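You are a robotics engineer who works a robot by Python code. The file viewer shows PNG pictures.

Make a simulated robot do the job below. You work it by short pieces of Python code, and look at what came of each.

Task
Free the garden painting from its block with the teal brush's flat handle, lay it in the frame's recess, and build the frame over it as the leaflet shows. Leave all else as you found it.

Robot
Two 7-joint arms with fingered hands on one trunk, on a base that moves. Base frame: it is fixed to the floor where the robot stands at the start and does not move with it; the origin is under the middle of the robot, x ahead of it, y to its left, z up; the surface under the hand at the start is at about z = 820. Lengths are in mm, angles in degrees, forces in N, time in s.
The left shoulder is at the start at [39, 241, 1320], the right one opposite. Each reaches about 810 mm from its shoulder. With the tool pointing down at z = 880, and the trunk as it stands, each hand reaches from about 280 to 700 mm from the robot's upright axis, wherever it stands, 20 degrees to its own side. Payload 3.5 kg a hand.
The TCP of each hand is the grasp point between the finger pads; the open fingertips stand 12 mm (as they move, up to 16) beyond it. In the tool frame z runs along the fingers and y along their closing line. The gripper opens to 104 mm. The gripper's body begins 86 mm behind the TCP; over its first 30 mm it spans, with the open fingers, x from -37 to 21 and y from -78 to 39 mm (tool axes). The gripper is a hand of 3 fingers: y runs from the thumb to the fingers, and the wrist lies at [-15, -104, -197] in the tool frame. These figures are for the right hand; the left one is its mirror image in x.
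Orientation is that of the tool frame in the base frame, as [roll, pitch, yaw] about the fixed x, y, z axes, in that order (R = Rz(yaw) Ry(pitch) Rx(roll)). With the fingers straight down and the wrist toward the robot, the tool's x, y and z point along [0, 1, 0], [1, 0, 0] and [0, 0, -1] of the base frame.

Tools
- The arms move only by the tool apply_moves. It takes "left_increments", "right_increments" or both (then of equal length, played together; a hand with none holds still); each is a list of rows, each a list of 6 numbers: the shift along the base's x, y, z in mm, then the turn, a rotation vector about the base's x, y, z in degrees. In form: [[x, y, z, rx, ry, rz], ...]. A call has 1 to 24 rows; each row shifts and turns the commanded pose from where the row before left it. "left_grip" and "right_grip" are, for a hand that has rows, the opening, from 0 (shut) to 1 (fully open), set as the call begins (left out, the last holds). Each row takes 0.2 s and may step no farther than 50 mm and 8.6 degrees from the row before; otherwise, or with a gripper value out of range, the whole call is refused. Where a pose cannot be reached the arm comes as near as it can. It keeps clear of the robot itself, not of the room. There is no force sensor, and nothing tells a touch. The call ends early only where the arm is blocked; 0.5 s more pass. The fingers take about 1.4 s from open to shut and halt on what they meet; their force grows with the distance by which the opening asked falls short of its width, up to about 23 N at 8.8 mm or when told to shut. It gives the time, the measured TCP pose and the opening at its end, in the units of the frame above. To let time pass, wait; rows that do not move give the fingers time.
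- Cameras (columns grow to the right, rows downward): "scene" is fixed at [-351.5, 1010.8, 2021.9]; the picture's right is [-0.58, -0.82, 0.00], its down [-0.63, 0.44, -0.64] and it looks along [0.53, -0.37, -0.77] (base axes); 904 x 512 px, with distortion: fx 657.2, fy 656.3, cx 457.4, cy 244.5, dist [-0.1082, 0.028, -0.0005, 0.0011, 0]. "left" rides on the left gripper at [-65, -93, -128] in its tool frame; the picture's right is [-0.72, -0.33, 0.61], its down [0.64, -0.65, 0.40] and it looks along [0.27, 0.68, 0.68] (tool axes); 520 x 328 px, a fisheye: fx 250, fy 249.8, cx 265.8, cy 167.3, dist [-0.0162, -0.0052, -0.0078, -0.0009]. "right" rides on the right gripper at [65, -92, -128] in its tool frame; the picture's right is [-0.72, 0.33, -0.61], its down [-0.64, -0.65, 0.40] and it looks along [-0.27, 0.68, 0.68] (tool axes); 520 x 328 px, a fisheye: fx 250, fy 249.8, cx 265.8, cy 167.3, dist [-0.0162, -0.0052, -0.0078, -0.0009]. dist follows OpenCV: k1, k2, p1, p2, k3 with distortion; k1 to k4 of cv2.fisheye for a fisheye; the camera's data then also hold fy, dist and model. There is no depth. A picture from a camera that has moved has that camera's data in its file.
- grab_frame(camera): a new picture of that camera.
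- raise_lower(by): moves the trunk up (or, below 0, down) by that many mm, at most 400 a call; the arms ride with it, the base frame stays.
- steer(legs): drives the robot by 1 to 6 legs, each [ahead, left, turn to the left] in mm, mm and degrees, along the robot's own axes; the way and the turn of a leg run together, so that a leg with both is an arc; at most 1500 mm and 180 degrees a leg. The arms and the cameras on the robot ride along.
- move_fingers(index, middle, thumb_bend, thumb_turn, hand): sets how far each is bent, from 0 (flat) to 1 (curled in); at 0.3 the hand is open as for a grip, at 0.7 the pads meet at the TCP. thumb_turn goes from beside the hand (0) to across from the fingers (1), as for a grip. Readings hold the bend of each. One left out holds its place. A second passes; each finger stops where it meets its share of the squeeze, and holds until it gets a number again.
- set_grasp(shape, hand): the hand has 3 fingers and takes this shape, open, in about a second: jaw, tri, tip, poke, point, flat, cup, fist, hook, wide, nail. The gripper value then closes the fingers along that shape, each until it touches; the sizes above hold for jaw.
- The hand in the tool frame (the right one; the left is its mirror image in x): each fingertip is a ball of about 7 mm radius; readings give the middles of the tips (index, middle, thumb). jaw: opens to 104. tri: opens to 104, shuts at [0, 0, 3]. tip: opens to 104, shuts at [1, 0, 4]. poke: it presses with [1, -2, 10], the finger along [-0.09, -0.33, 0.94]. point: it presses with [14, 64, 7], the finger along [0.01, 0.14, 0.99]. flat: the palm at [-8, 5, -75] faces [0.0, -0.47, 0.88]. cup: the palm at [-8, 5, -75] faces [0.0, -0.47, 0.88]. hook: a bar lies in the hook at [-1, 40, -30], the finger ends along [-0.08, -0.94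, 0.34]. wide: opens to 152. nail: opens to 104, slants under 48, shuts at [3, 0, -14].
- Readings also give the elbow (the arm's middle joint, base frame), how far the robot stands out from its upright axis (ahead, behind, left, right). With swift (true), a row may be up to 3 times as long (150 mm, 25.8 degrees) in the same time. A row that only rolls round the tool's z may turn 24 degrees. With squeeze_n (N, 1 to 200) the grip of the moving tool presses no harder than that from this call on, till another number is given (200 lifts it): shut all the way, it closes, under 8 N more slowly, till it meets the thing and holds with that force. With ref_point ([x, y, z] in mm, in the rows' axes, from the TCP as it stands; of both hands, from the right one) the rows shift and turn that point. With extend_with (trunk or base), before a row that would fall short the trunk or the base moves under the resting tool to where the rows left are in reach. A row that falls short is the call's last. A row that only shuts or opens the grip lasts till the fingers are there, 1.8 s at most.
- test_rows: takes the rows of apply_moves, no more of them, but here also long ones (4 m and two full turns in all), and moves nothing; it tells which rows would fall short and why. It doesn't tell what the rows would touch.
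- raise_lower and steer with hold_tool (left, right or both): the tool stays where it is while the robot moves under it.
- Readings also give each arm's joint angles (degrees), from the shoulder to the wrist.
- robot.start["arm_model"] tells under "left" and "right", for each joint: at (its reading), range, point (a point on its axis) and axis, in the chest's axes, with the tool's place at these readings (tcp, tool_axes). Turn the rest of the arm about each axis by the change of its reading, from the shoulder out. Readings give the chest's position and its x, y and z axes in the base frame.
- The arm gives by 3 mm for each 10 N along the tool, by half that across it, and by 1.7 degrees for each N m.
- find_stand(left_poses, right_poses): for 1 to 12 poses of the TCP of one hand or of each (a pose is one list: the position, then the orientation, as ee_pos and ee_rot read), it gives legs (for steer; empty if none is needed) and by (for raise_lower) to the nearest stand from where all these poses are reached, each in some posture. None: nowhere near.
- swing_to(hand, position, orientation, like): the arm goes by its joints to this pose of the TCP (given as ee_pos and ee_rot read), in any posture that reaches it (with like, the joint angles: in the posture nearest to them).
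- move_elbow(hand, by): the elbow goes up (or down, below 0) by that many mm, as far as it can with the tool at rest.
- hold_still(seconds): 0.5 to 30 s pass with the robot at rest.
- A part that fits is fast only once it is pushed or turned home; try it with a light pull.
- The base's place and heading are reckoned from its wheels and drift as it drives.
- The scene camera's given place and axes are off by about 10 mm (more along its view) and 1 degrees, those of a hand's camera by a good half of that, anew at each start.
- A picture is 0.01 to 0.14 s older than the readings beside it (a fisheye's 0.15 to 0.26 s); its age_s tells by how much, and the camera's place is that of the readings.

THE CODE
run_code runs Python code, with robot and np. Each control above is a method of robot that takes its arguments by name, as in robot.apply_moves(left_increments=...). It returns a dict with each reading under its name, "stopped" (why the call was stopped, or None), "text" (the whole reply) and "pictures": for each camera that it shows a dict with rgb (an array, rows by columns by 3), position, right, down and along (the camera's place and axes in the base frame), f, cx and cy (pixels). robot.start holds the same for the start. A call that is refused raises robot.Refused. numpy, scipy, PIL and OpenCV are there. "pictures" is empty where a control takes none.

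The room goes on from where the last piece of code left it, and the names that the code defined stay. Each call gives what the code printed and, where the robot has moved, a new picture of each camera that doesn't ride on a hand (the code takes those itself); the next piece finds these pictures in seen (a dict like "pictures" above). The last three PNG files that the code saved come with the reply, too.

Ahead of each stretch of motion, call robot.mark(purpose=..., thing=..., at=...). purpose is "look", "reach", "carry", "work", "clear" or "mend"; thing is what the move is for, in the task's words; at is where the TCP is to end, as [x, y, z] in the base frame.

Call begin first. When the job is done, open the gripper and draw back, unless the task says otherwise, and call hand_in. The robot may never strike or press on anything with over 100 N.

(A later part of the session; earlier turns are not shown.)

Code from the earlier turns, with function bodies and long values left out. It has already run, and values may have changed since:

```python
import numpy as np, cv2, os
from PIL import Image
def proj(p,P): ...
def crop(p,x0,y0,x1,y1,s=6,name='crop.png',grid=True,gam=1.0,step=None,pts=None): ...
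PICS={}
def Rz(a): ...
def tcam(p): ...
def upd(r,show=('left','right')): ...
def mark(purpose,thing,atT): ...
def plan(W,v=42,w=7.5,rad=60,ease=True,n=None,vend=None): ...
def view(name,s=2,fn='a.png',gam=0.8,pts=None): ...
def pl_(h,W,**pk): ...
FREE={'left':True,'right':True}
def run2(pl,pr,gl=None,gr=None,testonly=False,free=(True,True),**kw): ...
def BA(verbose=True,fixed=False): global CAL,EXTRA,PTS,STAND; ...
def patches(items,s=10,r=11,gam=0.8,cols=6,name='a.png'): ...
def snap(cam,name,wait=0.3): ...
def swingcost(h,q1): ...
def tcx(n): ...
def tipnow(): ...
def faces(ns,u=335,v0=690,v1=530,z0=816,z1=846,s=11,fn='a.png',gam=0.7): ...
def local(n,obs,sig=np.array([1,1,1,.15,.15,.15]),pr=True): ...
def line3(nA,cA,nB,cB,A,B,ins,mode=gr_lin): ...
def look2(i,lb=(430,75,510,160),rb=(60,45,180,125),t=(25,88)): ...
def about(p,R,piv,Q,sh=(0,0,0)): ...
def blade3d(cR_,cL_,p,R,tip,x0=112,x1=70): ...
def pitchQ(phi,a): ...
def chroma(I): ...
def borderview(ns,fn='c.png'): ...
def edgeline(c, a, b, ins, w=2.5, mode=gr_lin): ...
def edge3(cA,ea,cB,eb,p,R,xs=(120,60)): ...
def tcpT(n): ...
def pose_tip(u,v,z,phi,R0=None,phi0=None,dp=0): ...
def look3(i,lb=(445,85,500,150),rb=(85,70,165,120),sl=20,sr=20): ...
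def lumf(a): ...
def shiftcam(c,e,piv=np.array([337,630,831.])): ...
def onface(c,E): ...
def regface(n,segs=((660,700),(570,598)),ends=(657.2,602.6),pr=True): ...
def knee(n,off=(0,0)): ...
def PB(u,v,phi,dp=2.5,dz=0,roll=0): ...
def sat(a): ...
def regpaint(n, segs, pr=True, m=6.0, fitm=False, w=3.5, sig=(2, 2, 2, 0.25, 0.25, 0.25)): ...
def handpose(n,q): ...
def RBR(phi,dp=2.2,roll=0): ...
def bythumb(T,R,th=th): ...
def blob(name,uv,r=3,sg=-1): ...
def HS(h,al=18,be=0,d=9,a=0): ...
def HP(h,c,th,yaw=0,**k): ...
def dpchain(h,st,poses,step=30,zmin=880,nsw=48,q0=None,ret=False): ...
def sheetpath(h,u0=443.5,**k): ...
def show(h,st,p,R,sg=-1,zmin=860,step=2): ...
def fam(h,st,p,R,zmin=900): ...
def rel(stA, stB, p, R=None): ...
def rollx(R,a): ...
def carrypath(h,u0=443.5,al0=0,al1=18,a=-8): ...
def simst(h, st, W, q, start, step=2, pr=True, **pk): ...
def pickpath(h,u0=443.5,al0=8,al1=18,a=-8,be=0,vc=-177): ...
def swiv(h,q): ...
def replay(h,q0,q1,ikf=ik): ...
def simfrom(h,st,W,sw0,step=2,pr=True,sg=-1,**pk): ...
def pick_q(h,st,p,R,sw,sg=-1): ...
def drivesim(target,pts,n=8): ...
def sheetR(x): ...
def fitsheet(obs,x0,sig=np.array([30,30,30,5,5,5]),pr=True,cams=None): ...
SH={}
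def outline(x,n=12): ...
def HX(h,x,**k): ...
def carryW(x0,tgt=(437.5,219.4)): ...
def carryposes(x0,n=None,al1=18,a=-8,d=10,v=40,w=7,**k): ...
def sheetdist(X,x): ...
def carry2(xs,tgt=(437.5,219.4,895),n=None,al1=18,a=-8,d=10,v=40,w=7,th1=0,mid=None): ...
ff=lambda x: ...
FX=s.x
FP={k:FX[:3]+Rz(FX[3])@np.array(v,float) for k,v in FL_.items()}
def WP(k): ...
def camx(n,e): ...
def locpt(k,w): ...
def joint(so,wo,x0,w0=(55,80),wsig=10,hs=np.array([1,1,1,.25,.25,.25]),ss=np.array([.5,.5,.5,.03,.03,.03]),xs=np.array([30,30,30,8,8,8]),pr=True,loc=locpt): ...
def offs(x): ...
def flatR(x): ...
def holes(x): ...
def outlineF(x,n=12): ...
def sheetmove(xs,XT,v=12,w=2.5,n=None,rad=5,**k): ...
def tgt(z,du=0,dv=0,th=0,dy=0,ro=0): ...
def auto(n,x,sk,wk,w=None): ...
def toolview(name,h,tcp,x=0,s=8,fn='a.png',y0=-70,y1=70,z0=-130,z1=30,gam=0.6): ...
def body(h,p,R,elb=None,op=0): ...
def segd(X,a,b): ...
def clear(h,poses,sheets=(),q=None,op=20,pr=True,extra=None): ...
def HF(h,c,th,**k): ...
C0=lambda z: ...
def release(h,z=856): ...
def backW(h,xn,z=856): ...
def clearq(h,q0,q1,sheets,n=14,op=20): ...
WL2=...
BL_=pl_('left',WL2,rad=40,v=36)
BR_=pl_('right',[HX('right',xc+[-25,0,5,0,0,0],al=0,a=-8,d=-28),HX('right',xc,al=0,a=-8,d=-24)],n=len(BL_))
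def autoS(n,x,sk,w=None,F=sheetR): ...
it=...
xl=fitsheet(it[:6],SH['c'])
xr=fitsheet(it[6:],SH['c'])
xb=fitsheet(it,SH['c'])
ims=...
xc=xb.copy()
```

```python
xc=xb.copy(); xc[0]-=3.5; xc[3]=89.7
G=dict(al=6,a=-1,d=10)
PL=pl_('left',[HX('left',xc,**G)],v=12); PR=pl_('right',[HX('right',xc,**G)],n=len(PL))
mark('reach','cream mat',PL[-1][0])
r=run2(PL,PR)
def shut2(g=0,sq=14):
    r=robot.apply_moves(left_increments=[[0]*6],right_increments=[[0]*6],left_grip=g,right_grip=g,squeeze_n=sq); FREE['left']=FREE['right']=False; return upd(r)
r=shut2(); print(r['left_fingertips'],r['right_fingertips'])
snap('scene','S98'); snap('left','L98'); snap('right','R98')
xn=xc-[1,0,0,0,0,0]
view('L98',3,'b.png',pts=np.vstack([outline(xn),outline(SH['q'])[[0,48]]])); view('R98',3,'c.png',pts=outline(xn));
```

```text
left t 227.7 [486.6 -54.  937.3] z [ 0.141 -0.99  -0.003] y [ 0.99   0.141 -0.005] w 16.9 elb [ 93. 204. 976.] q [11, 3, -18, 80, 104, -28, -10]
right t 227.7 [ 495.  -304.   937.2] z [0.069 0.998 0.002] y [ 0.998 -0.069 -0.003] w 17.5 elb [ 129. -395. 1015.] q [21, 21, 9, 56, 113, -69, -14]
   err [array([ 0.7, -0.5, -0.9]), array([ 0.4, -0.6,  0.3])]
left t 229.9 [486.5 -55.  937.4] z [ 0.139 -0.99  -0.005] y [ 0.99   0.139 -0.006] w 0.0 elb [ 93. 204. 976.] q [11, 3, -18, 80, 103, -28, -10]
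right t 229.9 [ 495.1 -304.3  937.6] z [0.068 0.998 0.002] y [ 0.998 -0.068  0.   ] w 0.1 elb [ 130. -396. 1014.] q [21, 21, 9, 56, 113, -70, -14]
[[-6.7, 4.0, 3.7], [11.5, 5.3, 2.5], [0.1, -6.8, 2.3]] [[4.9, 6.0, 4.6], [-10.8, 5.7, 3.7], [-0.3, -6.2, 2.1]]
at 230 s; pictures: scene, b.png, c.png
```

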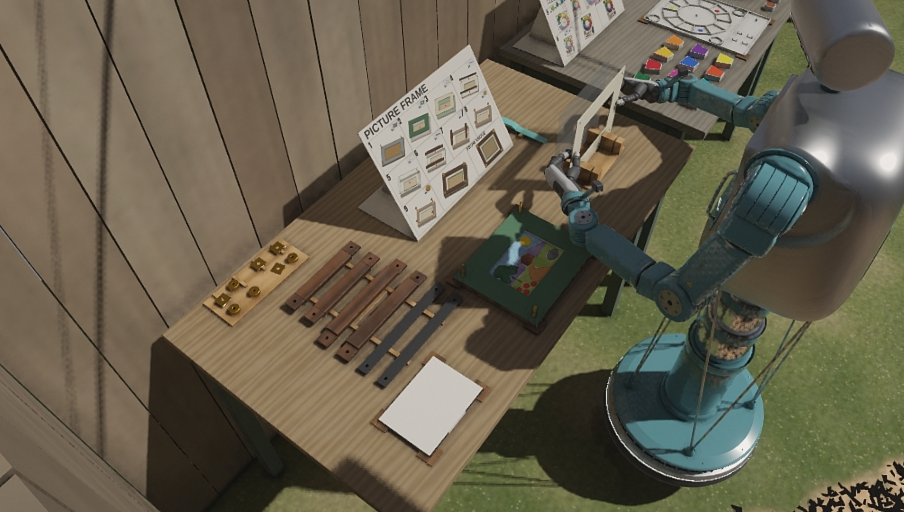

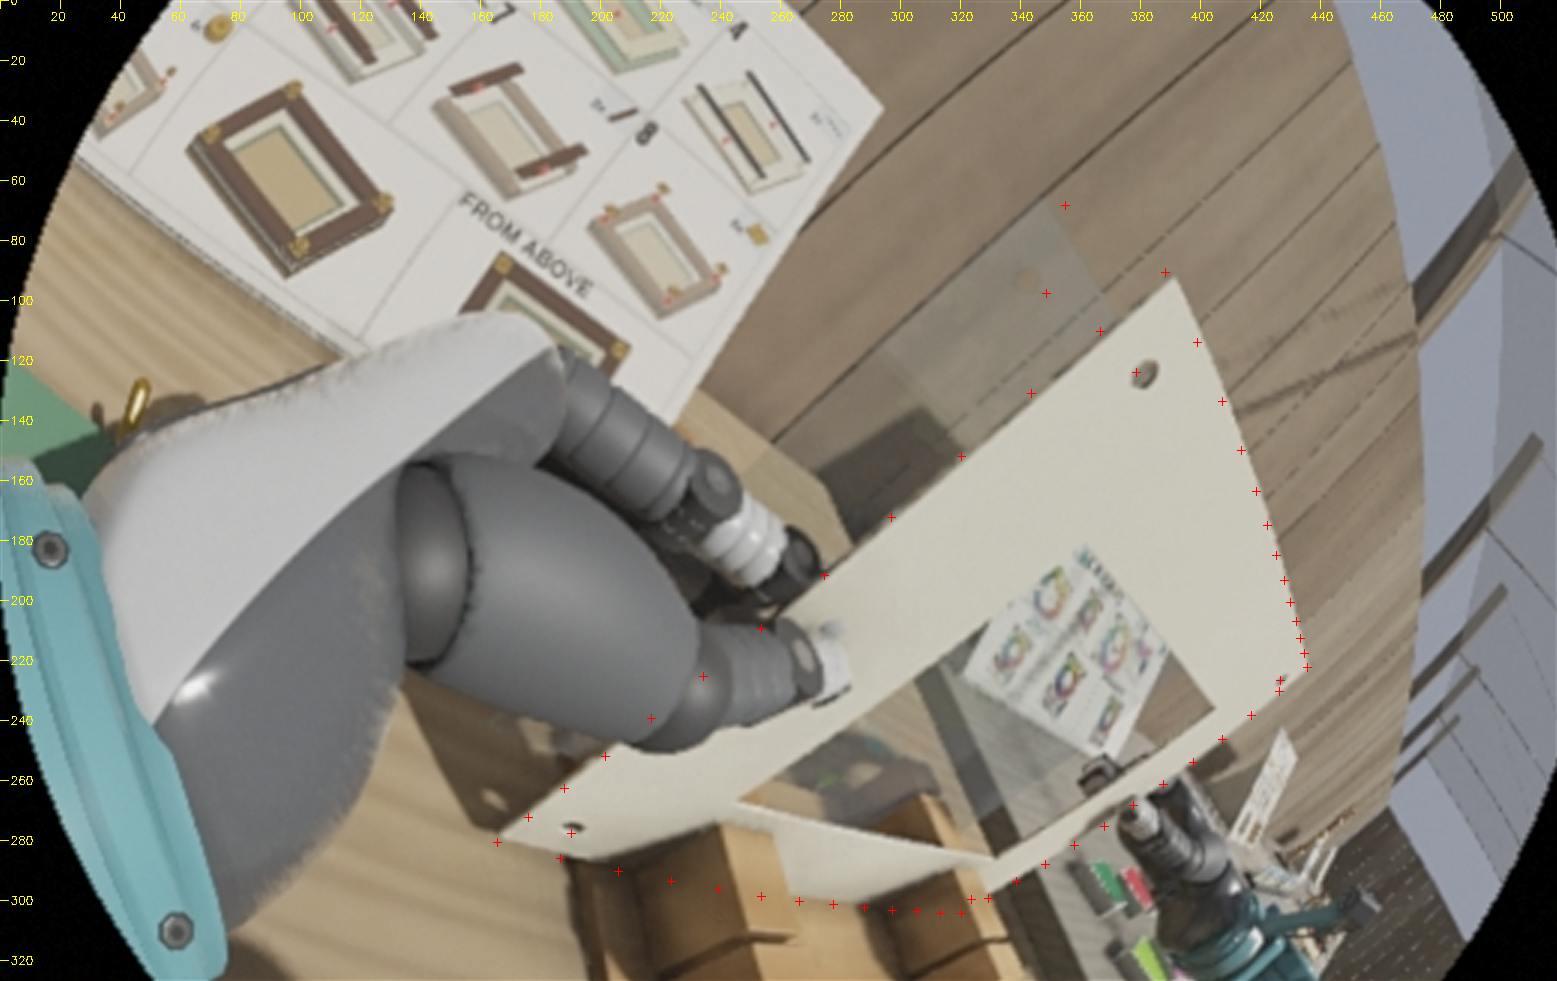

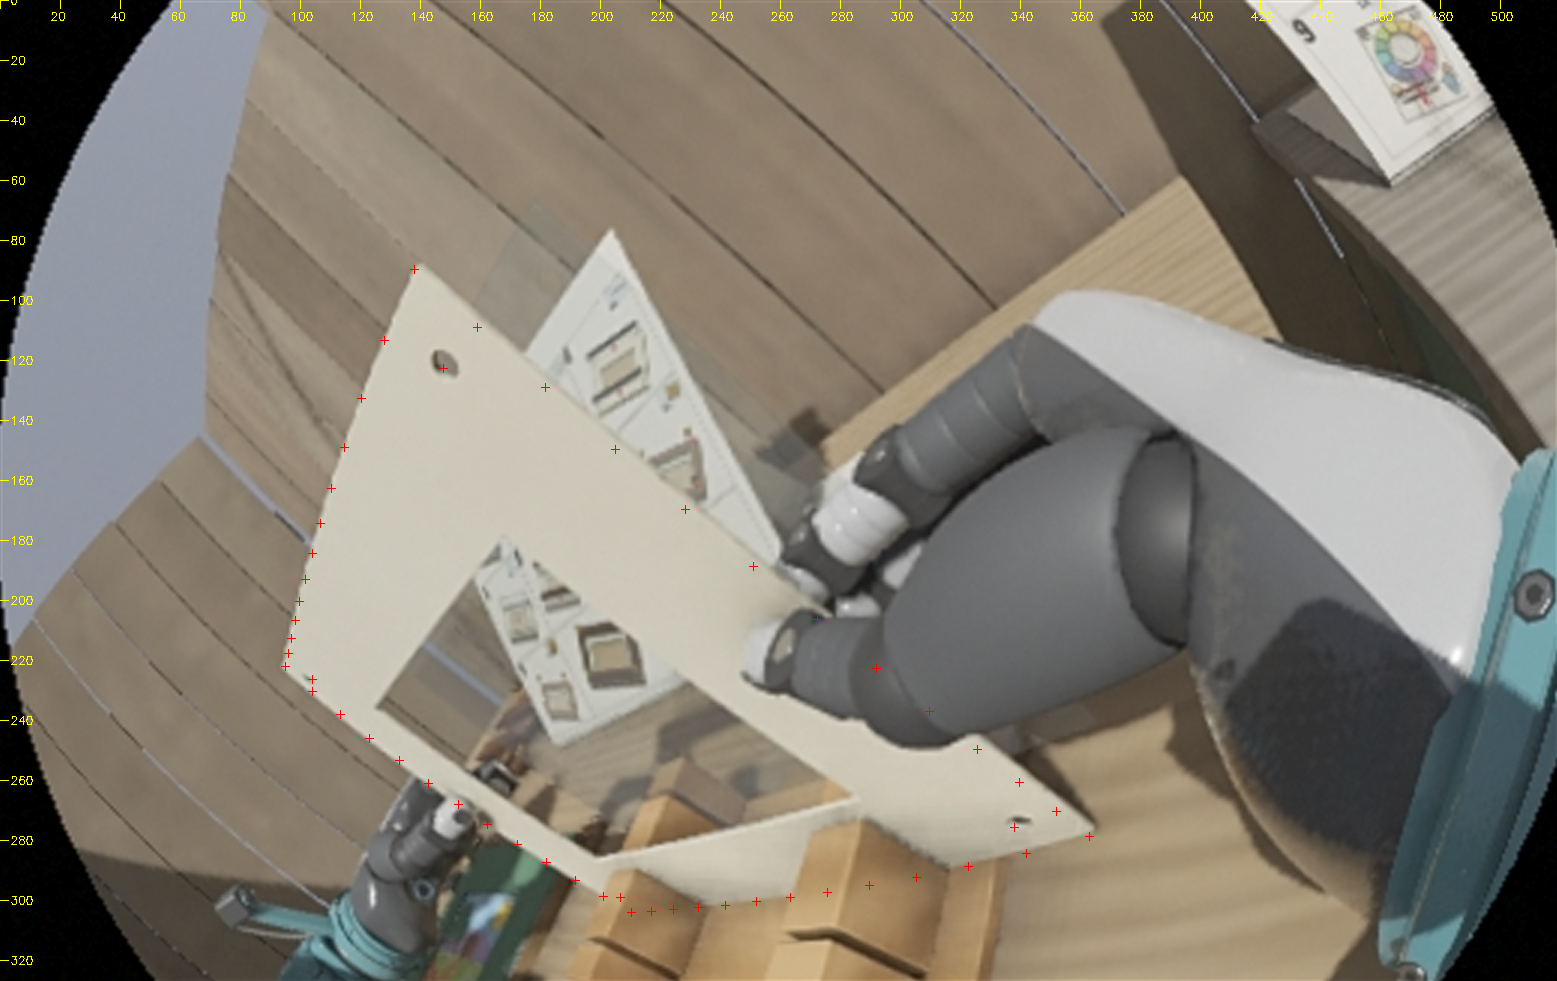

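```python
def carry3(xs,tgt_=None,n=None,al0=6,al1=18,a=-1,d=10,v=32,w=5,th1=2.5,mid=None,z1=893):
    xs=np.array(xs,float)
    W=[xs]+(mid or [np.array([400,xs[1]+35,1006,82,1,0]),np.array([378,-60,1000,66,0,0]),np.array([372,30,988,50,0,0]),np.array([372,120,968,32,0,0]),np.array([390,205,935,11,0,0])])+[np.array([FX[0],FX[1],z1,th1,FX[3],0])]
    P=plan([(x[:3],sheetR(x)) for x in W],v=v,w=w,rad=30,n=n)
    out={'left':[],'right':[],'sheet':P}
    for c,Q in P:
        th=np.degrees(np.arctan2(Q[2,0],Q[2,2])); f=np.clip((xs[3]-th)/(xs[3]-th1),0,1)
        for h in('left','right'):
            p,R=HS(h,al=al0+(al1-al0)*f,a=a,d=d); out[h].append((c+Q@p,Q@R))
    return out
x1=xc+np.array([0,0,64,0,0,0])
UP={h:pl_(h,[HX(h,x1,**G)],v=20) for h in('left','right')}
CP=carry3(x1); print(len(CP['sheet']))
for h in('left','right'): clear(h,UP[h]+CP[h],'q',op=0)
def sheetclear(P,ks):
    for c,Q in P:
        O=c+outline(np.zeros(6))@Q.T
        print(c.round(0),{k:int(sheetdist(O,SH[k]).min()) for k in ks},'minz',int(O[:,2].min()),end=' | ')
sheetclear(CP['sheet'],'q')
```

```text
21
[486. -54. 945.] q [ 11   4 -19  82 102 -27  -7] e 0.0 {'q': (7, 3), 'post': (17, 11), 'tab': (65, 11)}
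[486. -54. 962.] q [ 12   6 -21  85  99 -24   0] e 0.1 {'q': (7, 3), 'post': (32, 11), 'tab': (81, 11)}
[486. -54. 978.] q [ 12   9 -24  89  95 -21   8] e 0.1 {'q': (7, 3), 'post': (47, 11), 'tab': (97, 11)}
[486. -54. 994.] q [ 14  12 -27  92  89 -19  17] e 0.1 {'q': (7, 3), 'post': (62, 11), 'tab': (112, 18)}
[ 486.  -54. 1002.] q [ 14  13 -28  94  85 -18  22] e 0.1 {'q': (7, 3), 'post': (70, 11), 'tab': (113, 18)}
[ 472.  -48. 1002.] q [ 12  15 -28  98  79 -18  29] e 0.1 {'q': (20, 3), 'post': (74, 11), 'tab': (112, 18)}
[ 444.  -37. 1003.] q [  6  17 -26 105  70 -20  40] e 0.0 {'q': (49, 3), 'post': (86, 11), 'tab': (110, 18)}
[ 417.  -26. 1004.] q [  0  17 -23 112  64 -23  46] e 0.0 {'q': (79, 3), 'post': (93, 10), 'tab': (110, 18)}
[ 397.   -7. 1004.] q [ -5  19 -19 117  62 -26  51] e 0.0 {'q': (105, 3), 'post': (100, 9), 'tab': (113, 18)}
[ 389.   17. 1003.] q [ -7  21 -15 120  61 -31  57] e 0.0 {'q': (123, 0), 'post': (103, 8), 'tab': (118, 18)}
[ 383.   42. 1001.] q [ -9  24 -11 123  62 -35  62] e 0.0 {'q': (141, 0), 'post': (102, 6), 'tab': (125, 18)}
[379.  68. 998.] q [-11  27  -7 124  65 -39  66] e 0.0 {'q': (159, 0), 'post': (101, 4), 'tab': (134, 18)}
[376.  94. 995.] q [-12  31  -3 125  68 -42  70] e 0.0 {'q': (179, 0), 'post': (98, 4), 'tab': (139, 6)}
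[374. 121. 992.] q [-14  34   1 124  72 -45  72] e 0.0 {'q': (201, 0), 'post': (100, 1), 'tab': (135, 4)}
[372. 148. 988.] q [-14  38   4 123  76 -48  75] e 0.0 {'q': (223, 0), 'post': (103, 1), 'tab': (131, 4)}
[371. 173. 983.] q [-15  41   7 121  80 -52  76] e 0.0 {'q': (244, 0), 'post': (111, 1), 'tab': (126, 4)}
[371. 197. 978.] q [-15  44   9 118  83 -55  78] e 0.0 {'q': (265, 0), 'post': (98, 6), 'tab': (120, 4)}
[371. 221. 973.] q [-14  47  11 115  87 -59  79] e 0.0 {'q': (286, 0), 'post': (80, 6), 'tab': (115, 4)}
[373. 245. 966.] q [-13  50  11 111  90 -62  79] e 0.0 {'q': (307, 0), 'post': (67, 6), 'tab': (109, 4)}
[375. 264. 960.] q [-10  53  10 106  92 -66  80] e 0.0 {'q': (324, 0), 'post': (59, 6), 'tab': (103, 4)}
[379. 284. 953.] q [ -7  55   7 101  93 -70  81] e 0.0 {'q': (340, 2), 'post': (54, 4), 'tab': (96, 4)}
[383. 303. 945.] q [ -2  57   3  95  95 -74  81] e 0.0 {'q': (355, 2), 'post': (45, 4), 'tab': (90, 4)}
[389. 319. 937.] q [  5  57  -1  88  95 -78  81] e 0.0 {'q': (367, 2), 'post': (43, 4), 'tab': (83, 4)}
[403. 333. 923.] q [ 15  56  -8  79  93 -83  80] e 0.0 {'q': (376, 2), 'post': (48, 4), 'tab': (69, 4)}
[425. 341. 903.] q [ 26  51 -16  66  89 -87  77] e 0.1 {'q': (377, 2), 'post': (63, 1), 'tab': (51, 4)}
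[437. 344. 893.] q [ 32  49 -19  58  86 -89  75] e 0.0 {'q': (377, 2), 'post': (72, 1), 'tab': (41, 4)}
[ 495. -304.  945.] q [ 20  22   9  58 113 -69 -12] e 0.0 {'q': (14, 3), 'post': (395, 1), 'tab': (63, 11)}
[ 495. -304.  961.] q [ 19  22   9  63 113 -67  -8] e 0.0 {'q': (14, 3), 'post': (398, 1), 'tab': (79, 11)}
[ 495. -304.  977.] q [ 18  23   9  68 112 -66  -5] e 0.0 {'q': (13, 3), 'post': (401, 1), 'tab': (95, 11)}
[ 495. -304.  993.] q [ 17  24   9  71 112 -65  -1] e 0.0 {'q': (13, 3), 'post': (405, 1), 'tab': (111, 11)}
[ 495. -304. 1001.] q [ 17  25   9  73 112 -64   0] e 0.2 {'q': (13, 3), 'post': (407, 1), 'tab': (119, 11)}
[ 480. -298. 1002.] q [ 13  25   9  79 111 -62   4] e 0.0 {'q': (21, 3), 'post': (403, 1), 'tab': (123, 11)}
[ 451. -287. 1003.] q [  5  25  10  89 109 -58   9] e 0.0 {'q': (47, 3), 'post': (397, 1), 'tab': (129, 11)}
[ 422. -276. 1004.] q [ -2  26  11  98 107 -55  14] e 0.0 {'q': (75, 3), 'post': (387, 2), 'tab': (132, 18)}
[ 401. -256. 1004.] q [ -8  26  10 106 103 -50  22] e 0.0 {'q': (95, 3), 'post': (367, 2), 'tab': (134, 18)}
[ 392. -233. 1002.] q [-11  28   6 112  96 -45  32] e 0.1 {'q': (104, 3), 'post': (343, 2), 'tab': (139, 18)}
[ 384. -208. 1001.] q [-12  29   2 118  86 -41  45] e 0.1 {'q': (110, 3), 'post': (319, 1), 'tab': (143, 18)}
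[ 379. -182.  998.] q [-12  30  -3 122  74 -41  60] e 0.1 {'q': (115, 3), 'post': (293, 1), 'tab': (142, 18)}
[ 376. -156.  995.] q [-10  27  -6 125  62 -44  72] e 0.0 {'q': (117, 3), 'post': (267, 1), 'tab': (134, 18)}
[ 374. -129.  992.] q [ -8  23 -10 127  53 -50  81] e 0.0 {'q': (118, 3), 'post': (241, 1), 'tab': (123, 18)}
[ 372. -102.  988.] q [ -6  19 -13 128  45 -56  89] e 0.0 {'q': (119, 3), 'post': (215, 1), 'tab': (114, 18)}
[371. -77. 983.] q [ -3  14 -16 128  38 -62  95] e 0.0 {'q': (120, 3), 'post': (191, 1), 'tab': (107, 18)}
[371. -53. 978.] q [ -1  10 -20 126  33 -67 100] e 0.0 {'q': (120, 3), 'post': (167, 1), 'tab': (102, 18)}
[371. -29. 973.] q [  1   6 -23 124  29 -72 104] e 0.0 {'q': (120, 3), 'post': (145, 1), 'tab': (100, 18)}
[373.  -5. 966.] q [  4   2 -25 121  26 -77 108] e 0.0 {'q': (119, 3), 'post': (122, 1), 'tab': (100, 18)}
[375.  14. 960.] q [  7  -1 -27 118  24 -80 111] e 0.0 {'q': (117, 5), 'post': (104, 1), 'tab': (102, 18)}
[379.  34. 953.] q [  9  -4 -28 113  23 -83 114] e 0.0 {'q': (113, 5), 'post': (87, 1), 'tab': (96, 4)}
[383.  53. 945.] q [ 12  -8 -28 108  22 -86 117] e 0.0 {'q': (100, 12), 'post': (71, 1), 'tab': (90, 4)}
[389.  69. 937.] q [ 15 -11 -28 102  22 -88 119] e 0.0 {'q': (80, 12), 'post': (60, 1), 'tab': (83, 4)}
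[403.  83. 923.] q [ 19 -13 -27  93  23 -87 119] e 0.0 {'q': (55, 12), 'post': (54, 1), 'tab': (69, 4)}
[425.  91. 903.] q [ 25 -15 -25  81  24 -85 118] e 0.0 {'q': (30, 12), 'post': (63, 1), 'tab': (51, 4)}
[436.  94. 893.] q [ 28 -16 -23  74  25 -84 117] e 0.0 {'q': (23, 12), 'post': (72, 1), 'tab': (41, 4)}
[ 476. -173. 1003.] {'q': 47} minz 892 | [ 448. -162. 1004.] {'q': 74} minz 894 | [ 419. -151. 1005.] {'q': 101} minz 895 | [ 399. -132. 1005.] {'q': 120} minz 896 | [ 391. -108. 1003.] {'q': 118} minz 897 | [ 384.  -83. 1002.] {'q': 114} minz 897 | [379. -57. 999.] {'q': 108} minz 899 | [376. -31. 996.] {'q': 100} minz 900 | [374.  -4. 992.] {'q': 91} minz 901 | [373.  23. 989.] {'q': 82} minz 902 | [372.  48. 984.] {'q': 73} minz 904 | [372.  72. 979.] {'q': 65} minz 905 | [372.  96. 973.] {'q': 60} minz 907 | [373. 120. 967.] {'q': 59} minz 908 | [376. 139. 960.] {'q': 64} minz 910 | [380. 159. 953.] {'q': 75} minz 910 | [384. 178. 945.] {'q': 89} minz 912 | [390. 194. 937.] {'q': 102} minz 912 | [404. 208. 923.] {'q': 114} minz 906 | [426. 216. 903.] {'q': 121} minz 894 | [438. 219. 893.] {'q': 124} minz 888 |
at 230 s; pictures: none, as the robot has not moved
```

```python
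mark('carry','cream mat',HP('left',(437.5,219.4,858),0,al=18,a=-1,d=10)[0])
r=run2(UP['left'],UP['right'],free=(False,False))
if not r.get('stopped'):
    r=run2(CP['left'],CP['right'],free=(False,False))
snap('scene','S99'); snap('left','L99'); snap('right','R99')
xn=tgt(894)
view('L99',3,'b.png',pts=outlineF(xn)); view('R99',3,'c.png',pts=outlineF(xn))
crop(PICS['S99'],430,170,620,340,s=8,name='a.png',gam=0.8,pts=proj(tcam('S99'),np.vstack([outlineF(xn)[::12][:4],outlineF(xn)[-4:]])));
```

```text
left t 231.4 [ 486.7  -54.8 1000.2] z [ 0.14  -0.99  -0.006] y [ 0.99   0.14  -0.005] w 0.0 elb [121. 280. 994.] q [18, 18, -35, 94, 89, -11, 24]
right t 231.4 [ 495.5 -303.8 1000.4] z [0.069 0.998 0.007] y [ 0.998 -0.068 -0.007] w 0.0 elb [ 114. -410. 1010.] q [17, 24, 9, 72, 112, -64, 0]
   err [array([ 0.5, -0.9, -1.8]), array([-0.1, -0.1, -0.9])]
left t 236.2 [437.2 343.9 892.2] z [ 0.007 -0.95  -0.312] y [ 0.043  0.312 -0.949] w 0.0 elb [ 153.  419. 1102.] q [33, 49, -20, 58, 87, -89, 74]
right t 236.2 [437.1  94.2 892.4] z [ 0.016  0.952 -0.307] y [ 0.044 -0.307 -0.951] w 0.0 elb [ 211. -256. 1038.] q [39, -1, -48, 74, 47, -72, 133]
   err [array([ 0.5, -0.6, -1. ]), array([-0.1,  0.1, -0.9])]
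at 236 s; pictures: scene, b.png, c.png, a.png
```

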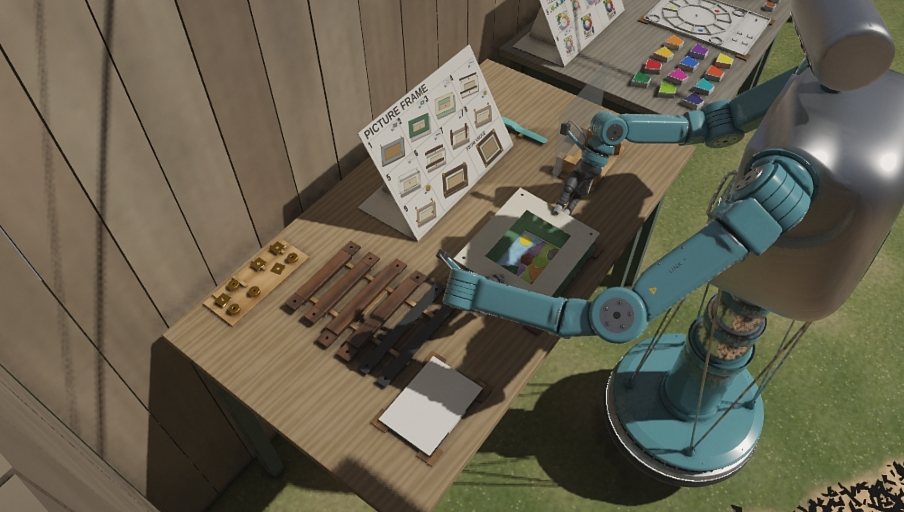

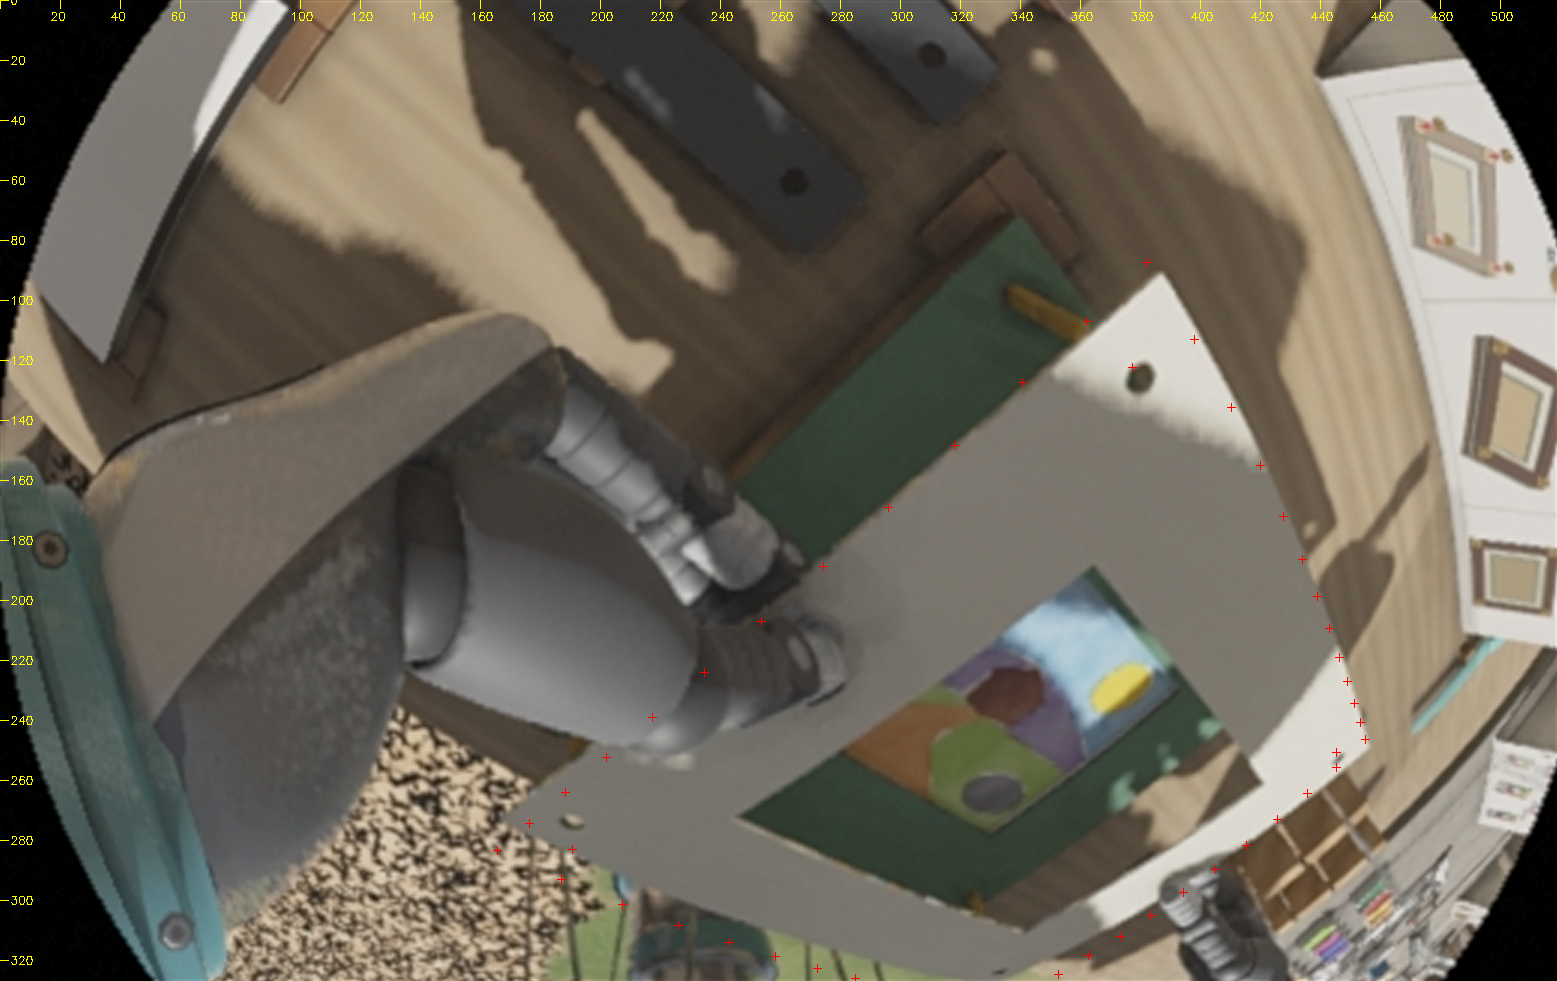

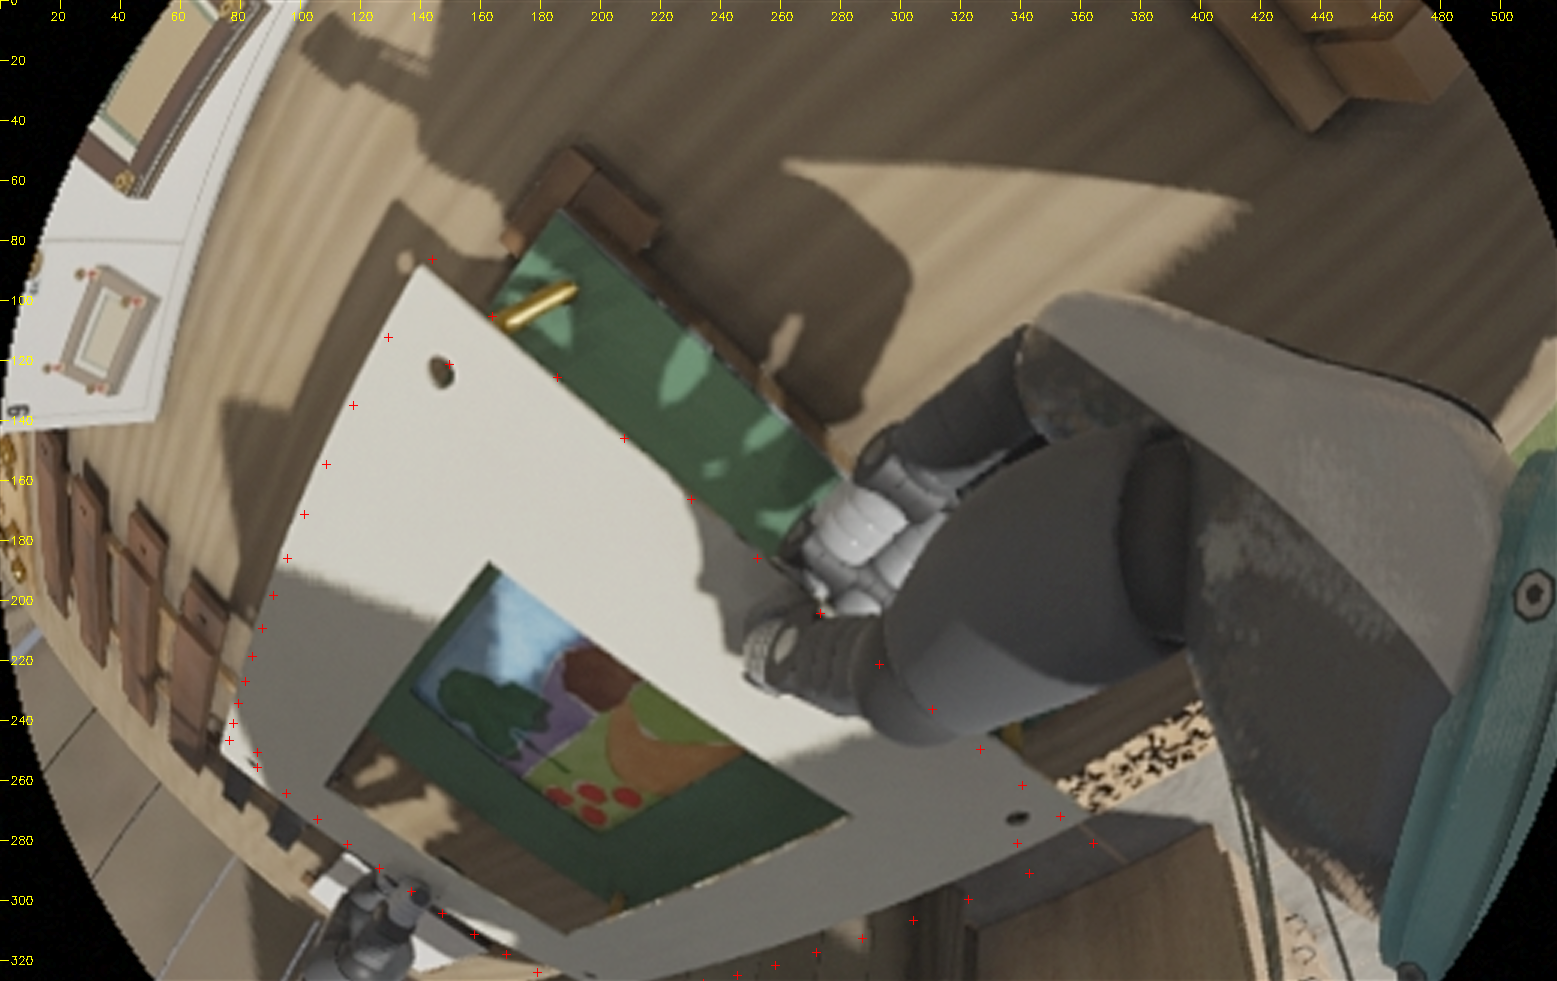

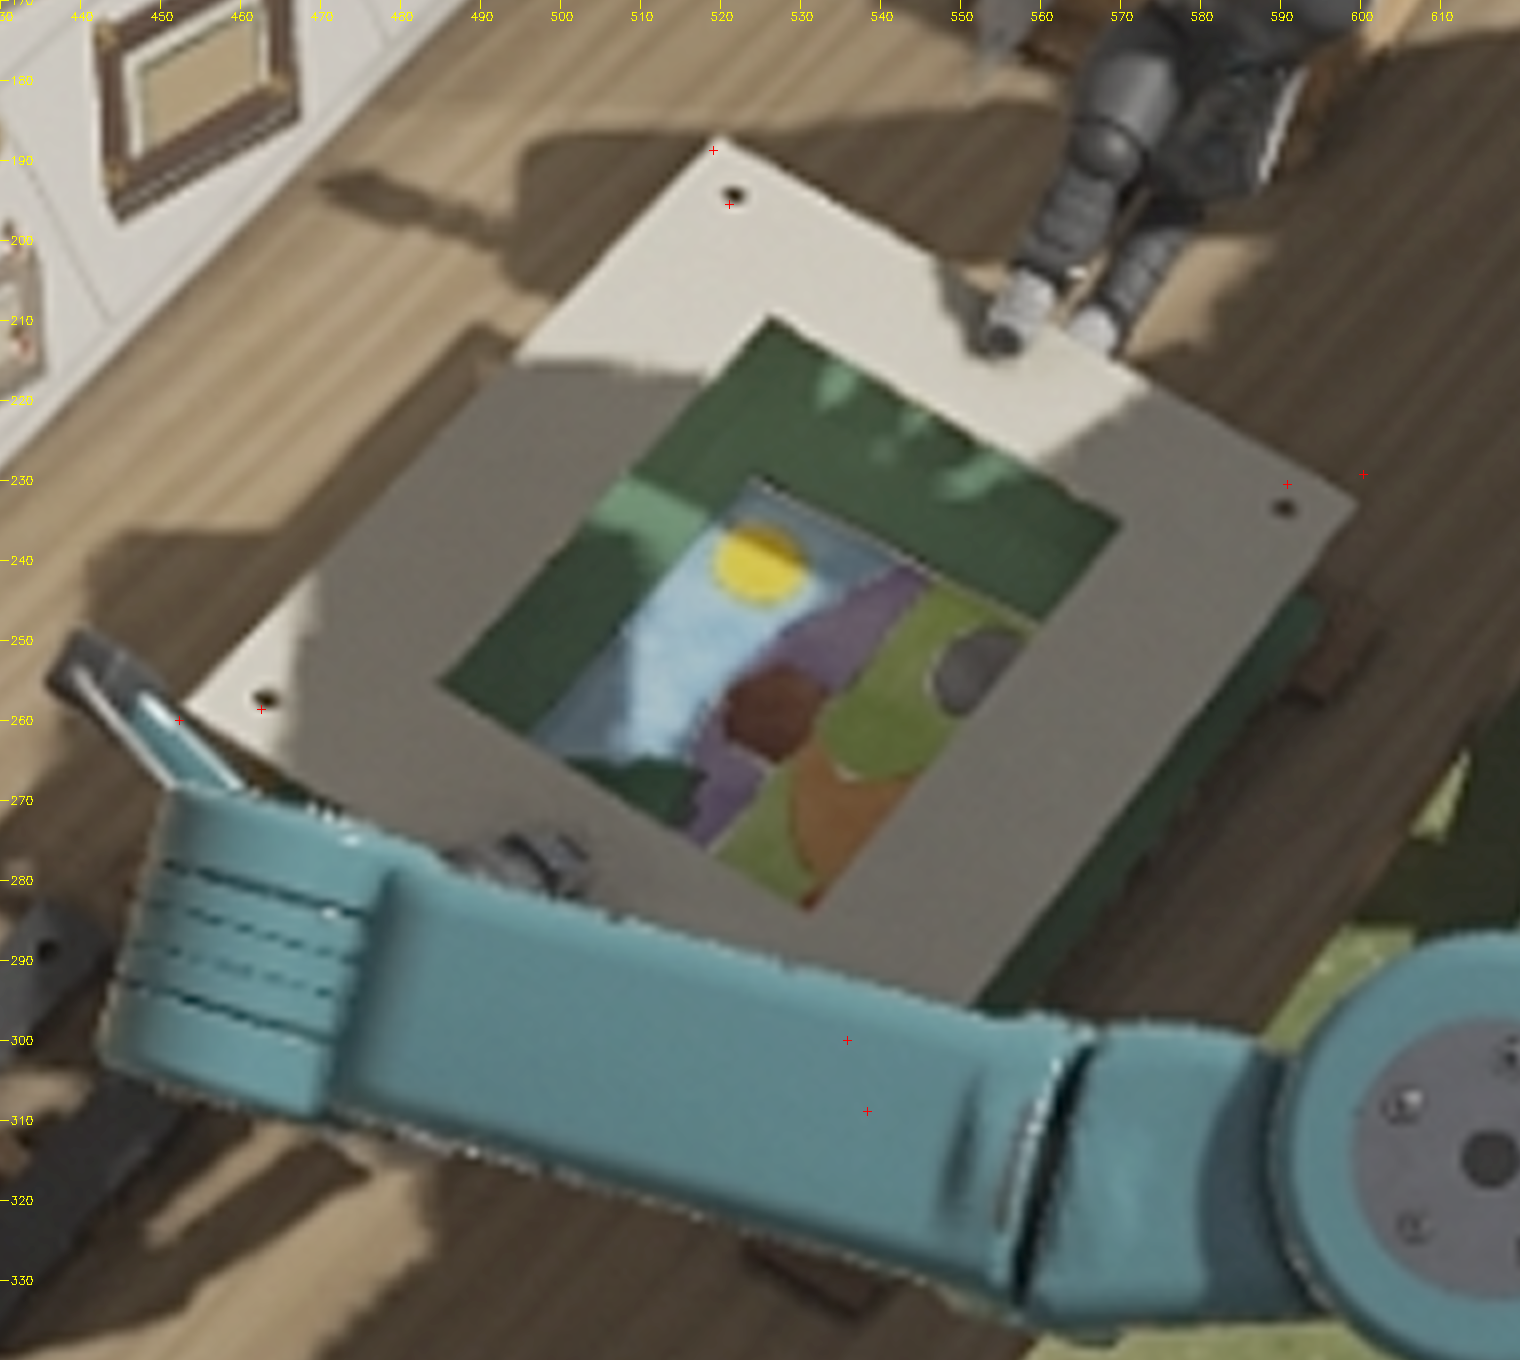

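```python
def PB(k,z): p=FP[k].copy(); p[2]=z; return tuple(p)
def GW(a,b,z=835.4): return tuple(FX[:3]*[1,1,0]+Rz(FX[3])@np.array([a,b,z]))
so=[('L99','hTL',(380,126)),('L99','TL',(387.5,90.3)),('L99','hBL',(190.5,274)),('L99','hTR',(446.5,253)),('L99','wTL',(364.5,188.2),.6),('L99','wBL',(245,272.3),.6),('L99','wTR',(421,261.5),.6),('L99','wBR',(341,310.7),.6),('L99','hBR',(333,324),.6),
('R99','hTR',(147.3,124.2)),('R99','TR',(140.3,87.5),.6),('R99','hBR',(339,273)),('R99','hTL',(84,253.7),.6),('R99','wTR',(163,187),.6),('R99','wBR',(284,272.3),.6),('R99','wTL',(108,262),.6),('R99','wBL',(189,311.7),.6),('R99','hBL',(196.5,325),.6),
('S99','hTR',blob('S99',(521.7,194.4))),('S99','hBR',blob('S99',(590.6,233.5))),('S99','hTL',blob('S99',(463,257.3)))]
wo=[('L99',PB('pFLb',835.4),(337.5,97.7),.8),('L99','h1R',(264.7,60.7),.6),('L99','h2R',(310.6,18.5),.6),('L99',PB('pNRb',835.4),(325.5,300),.8),('L99',GW(-54.9,-79.5),(331,277.5),1),('R99',PB('pFRb',835.4),(189.5,96.5),.6),('R99',PB('pNLb',835.4),(206,300),.8),('R99',GW(-54.9,79.5),(199,278.5),1)]
patches([(o[0],o[1] if isinstance(o[1],str) else 'w',o[2]) for o in so+wo],s=14,r=10,name='a.png',cols=7,gam=0.7)
xs,wc=joint(so,wo,xn,w0=(62,87)); offs(xs)
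```

```text
x [436.23 219.2  892.19   4.66  -0.19   0.22] sd [0.35 0.37 0.55 0.19 0.11 0.15] w [60.6 85.1]
{'L99': [0.32, 0.78, -0.39, 0.14, -0.01, -0.07], 'R99': [-0.14, 0.89, 0.69, -0.14, 0.03, 0.31], 'S99': [-0.07, -0.11, -0.03, -0.01, 0.0, -0.0]}
[('R99', 'TR', [0.0, 1.0]), ('S99', 'hTL', [-0.6, -0.2]), ('L99', (np.float64(343.25599213516887), np.float64(100.51883667370515), np.float64(835.4)), [-1.3, -1.7]), ('R99', (np.float64(531.255576473614), np.float64(100.12350317923205), np.float64(835.4)), [-0.4, 0.9]), ('R99', (np.float64(343.7564675164699), np.float64(338.51831046386445), np.float64(835.4)), [0.3, -1.2])]
hTL [-1.5 -0.2 28.4]  hTR [-1.7 -0.2 27.5]  hBL [-0.9 -0.  13.1]  hBR [-1.1 -0.  12.2]
at 236 s; pictures: a.png
```

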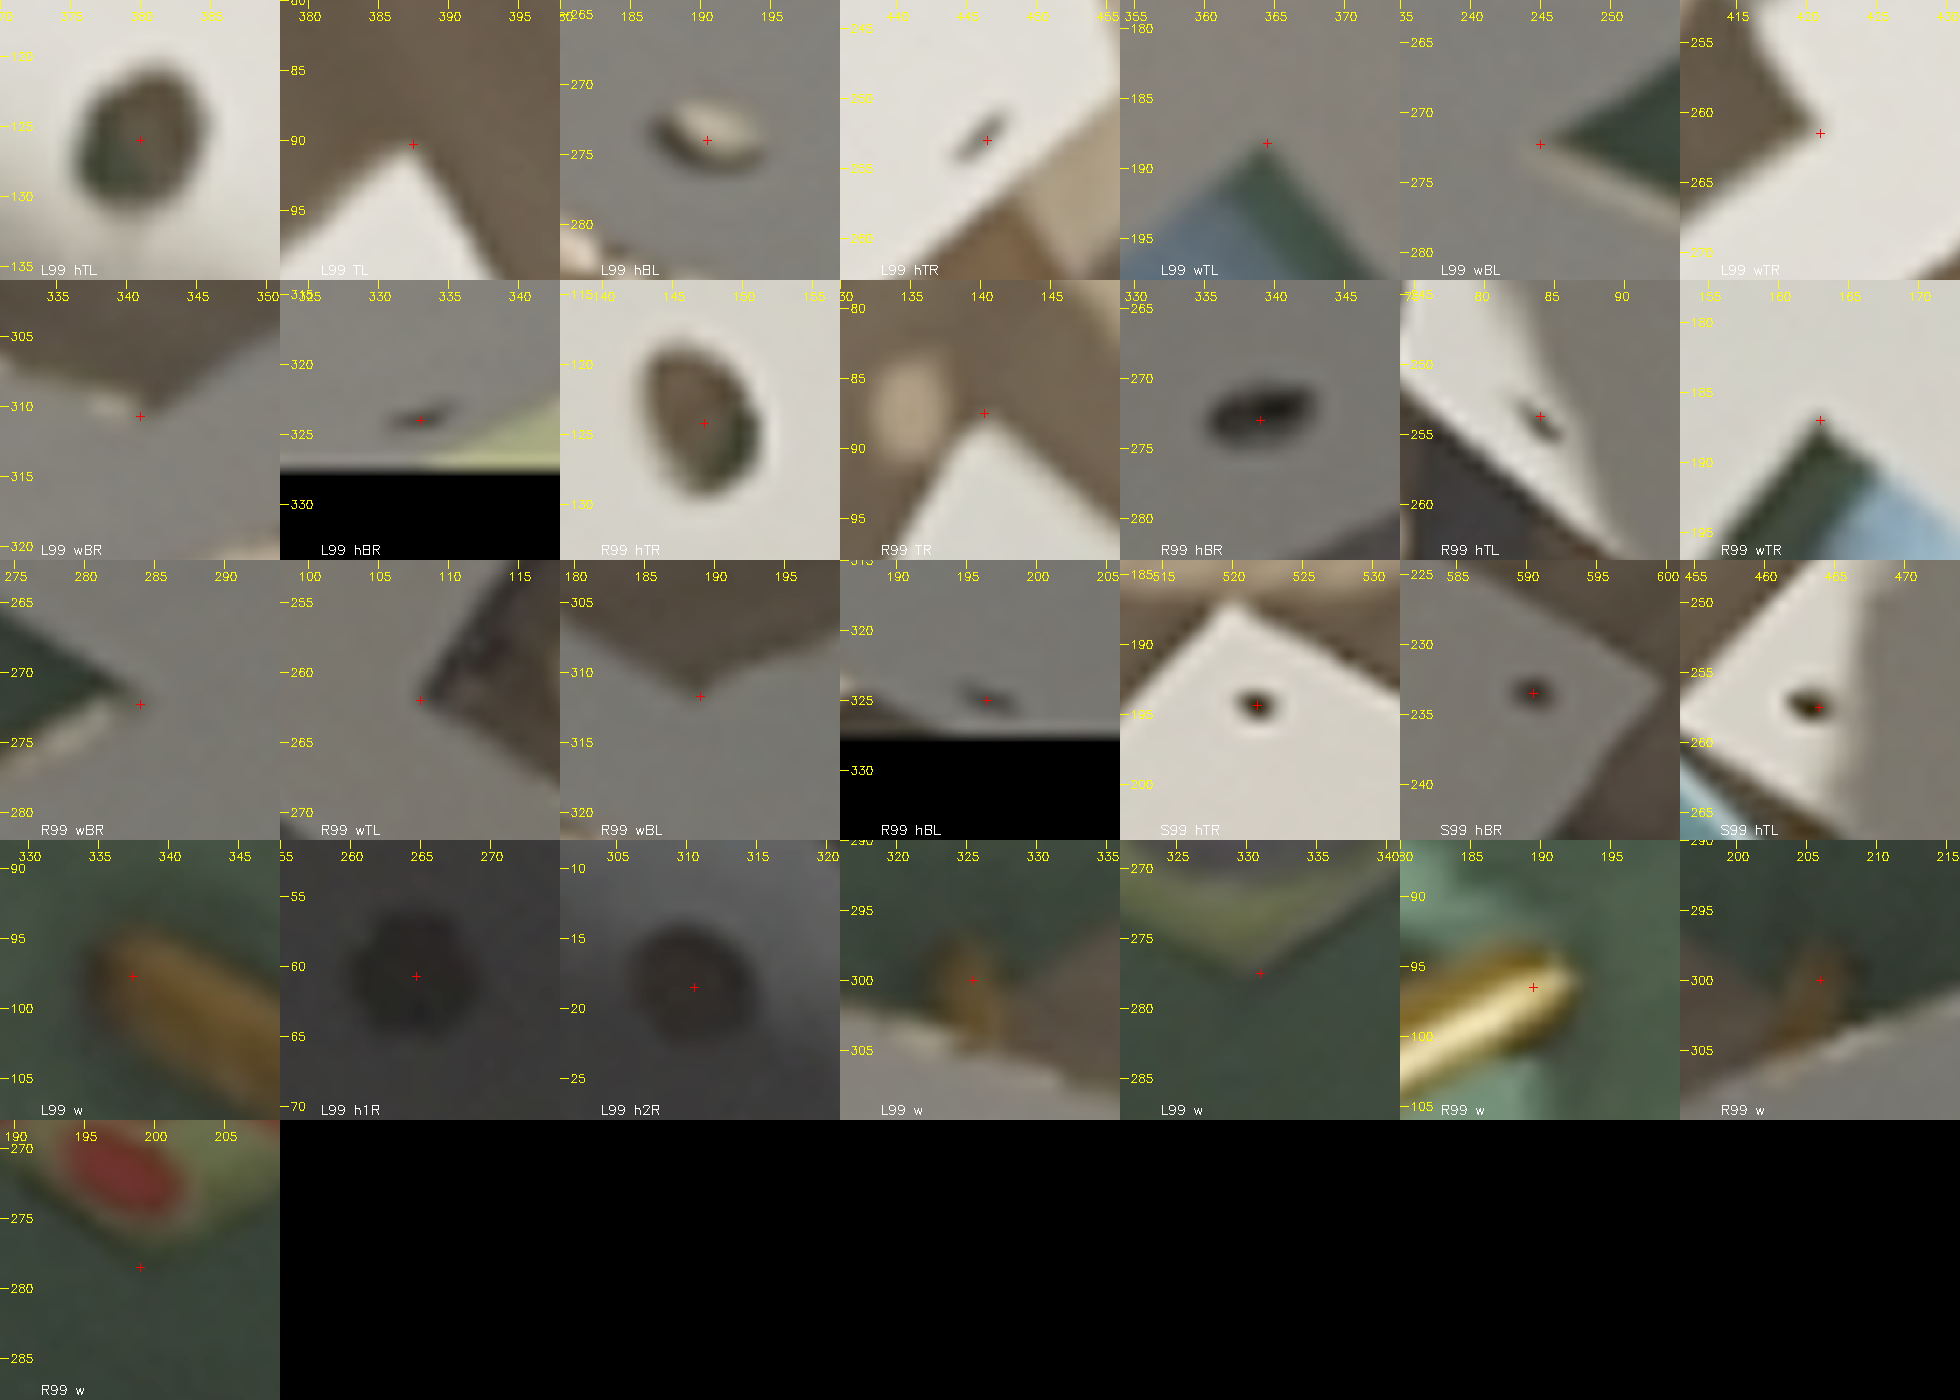

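```python
M=sheetmove(xs,[tgt(878.5)],v=8,w=1.6); print(len(M['left']))
r=run2(M['left'],M['right'],free=(False,False))
snap('scene','S100'); snap('left','L100'); snap('right','R100')
xn=tgt(878.5)
def refine(n_new,n_old,uv_old,uv_guess,r=6,sr=6):
    A=PICS[n_old]['rgb'].astype('f4'); B=PICS[n_new]['rgb'].astype('f4'); s=4
    def pt(I,uv,rr):
        g=np.arange(-rr*s,rr*s+1)/s; mx,my=np.meshgrid((uv[0]+g).astype('f4'),(uv[1]+g).astype('f4')); return cv2.remap(I,mx,my,cv2.INTER_CUBIC,borderMode=cv2.BORDER_REPLICATE)
    m=cv2.matchTemplate(pt(B,uv_guess,r+sr),pt(A,uv_old,r),cv2.TM_CCOEFF_NORMED); y,x=np.unravel_index(m.argmax(),m.shape)
    return (round(float(uv_guess[0]+x/s-sr),2),round(float(uv_guess[1]+y/s-sr),2)),float(m.max())
def follow(so,wo,old,new,xo,xn,w):
    so2=[];wo2=[]
    for L,O in((so,so2),(wo,wo2)):
        for o in L:
            n=o[0][0]+new; EXTRA[n]=EXTRA[o[0]]
            Xo,Xn=((xo[:3]+flatR(xo)@locpt(o[1],w),xn[:3]+flatR(xn)@locpt(o[1],w)) if L is so else (WP(o[1]),)*2)
            g=np.array(o[2])+proj(tcx(n),Xn)[0]-proj(tcx(o[0]),Xo)[0]
            uv,sc=refine(n,o[0],o[2],g,r=5,sr=4)
            if sc>0.6: O.append((n,o[1],uv,*o[3:]))
            else: print('lost',n,o[1],g.round(1),round(sc,2))
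    return so2,wo2
so2,wo2=follow(so,wo,'99','100',xs,xn,wc)
patches([(o[0],o[1] if isinstance(o[1],str) else 'w',o[2]) for o in so2+wo2],s=14,r=10,name='a.png',cols=7,gam=0.7)
xs2,_=joint(so2,wo2,xn,w0=wc,wsig=0.2); offs(xs2)
view('L100',3,'b.png'); view('R100',3,'c.png');
```

```text
4
left t 237.5 [438.7 344.1 878.9] z [-0.011 -0.951 -0.31 ] y [-0.035  0.31  -0.95 ] w 0.0 elb [ 174.  408. 1105.] q [38, 46, -24, 49, 85, -92, 73]
right t 237.5 [438.9  95.3 879.8] z [-0.01   0.95  -0.313] y [-0.036 -0.313 -0.949] w 0.0 elb [ 227. -252. 1048.] q [42, -2, -50, 67, 53, -71, 133]
   err [array([ 0.4, -0.1,  0.5]), array([ 0.8,  1. , -0. ])]
lost S100 hTL [463.3 263.4] 0.54
x [438.14 220.11 879.64   0.1   -0.06   0.04] sd [0.31 0.36 0.47 0.2  0.11 0.17] w [60.6 85.1]
{'L100': [0.52, 0.65, 0.02, 0.17, -0.01, 0.08], 'R100': [-0.57, 0.9, 0.21, -0.09, 0.03, 0.5], 'S100': [-0.02, -0.16, -0.01, -0.02, 0.0, 0.0]}
[('L100', 'hBL', [0.9, -0.2]), ('R100', 'hTL', [2.7, 2.0]), ('R100', 'wBL', [-0.9, -0.0])]
hTL [0.5 0.9 8. ]  hTR [0.8 0.9 7.8]  hBL [0.5 0.7 7.6]  hBR [0.8 0.7 7.5]
at 237 s; pictures: scene, a.png, b.png, c.png
```

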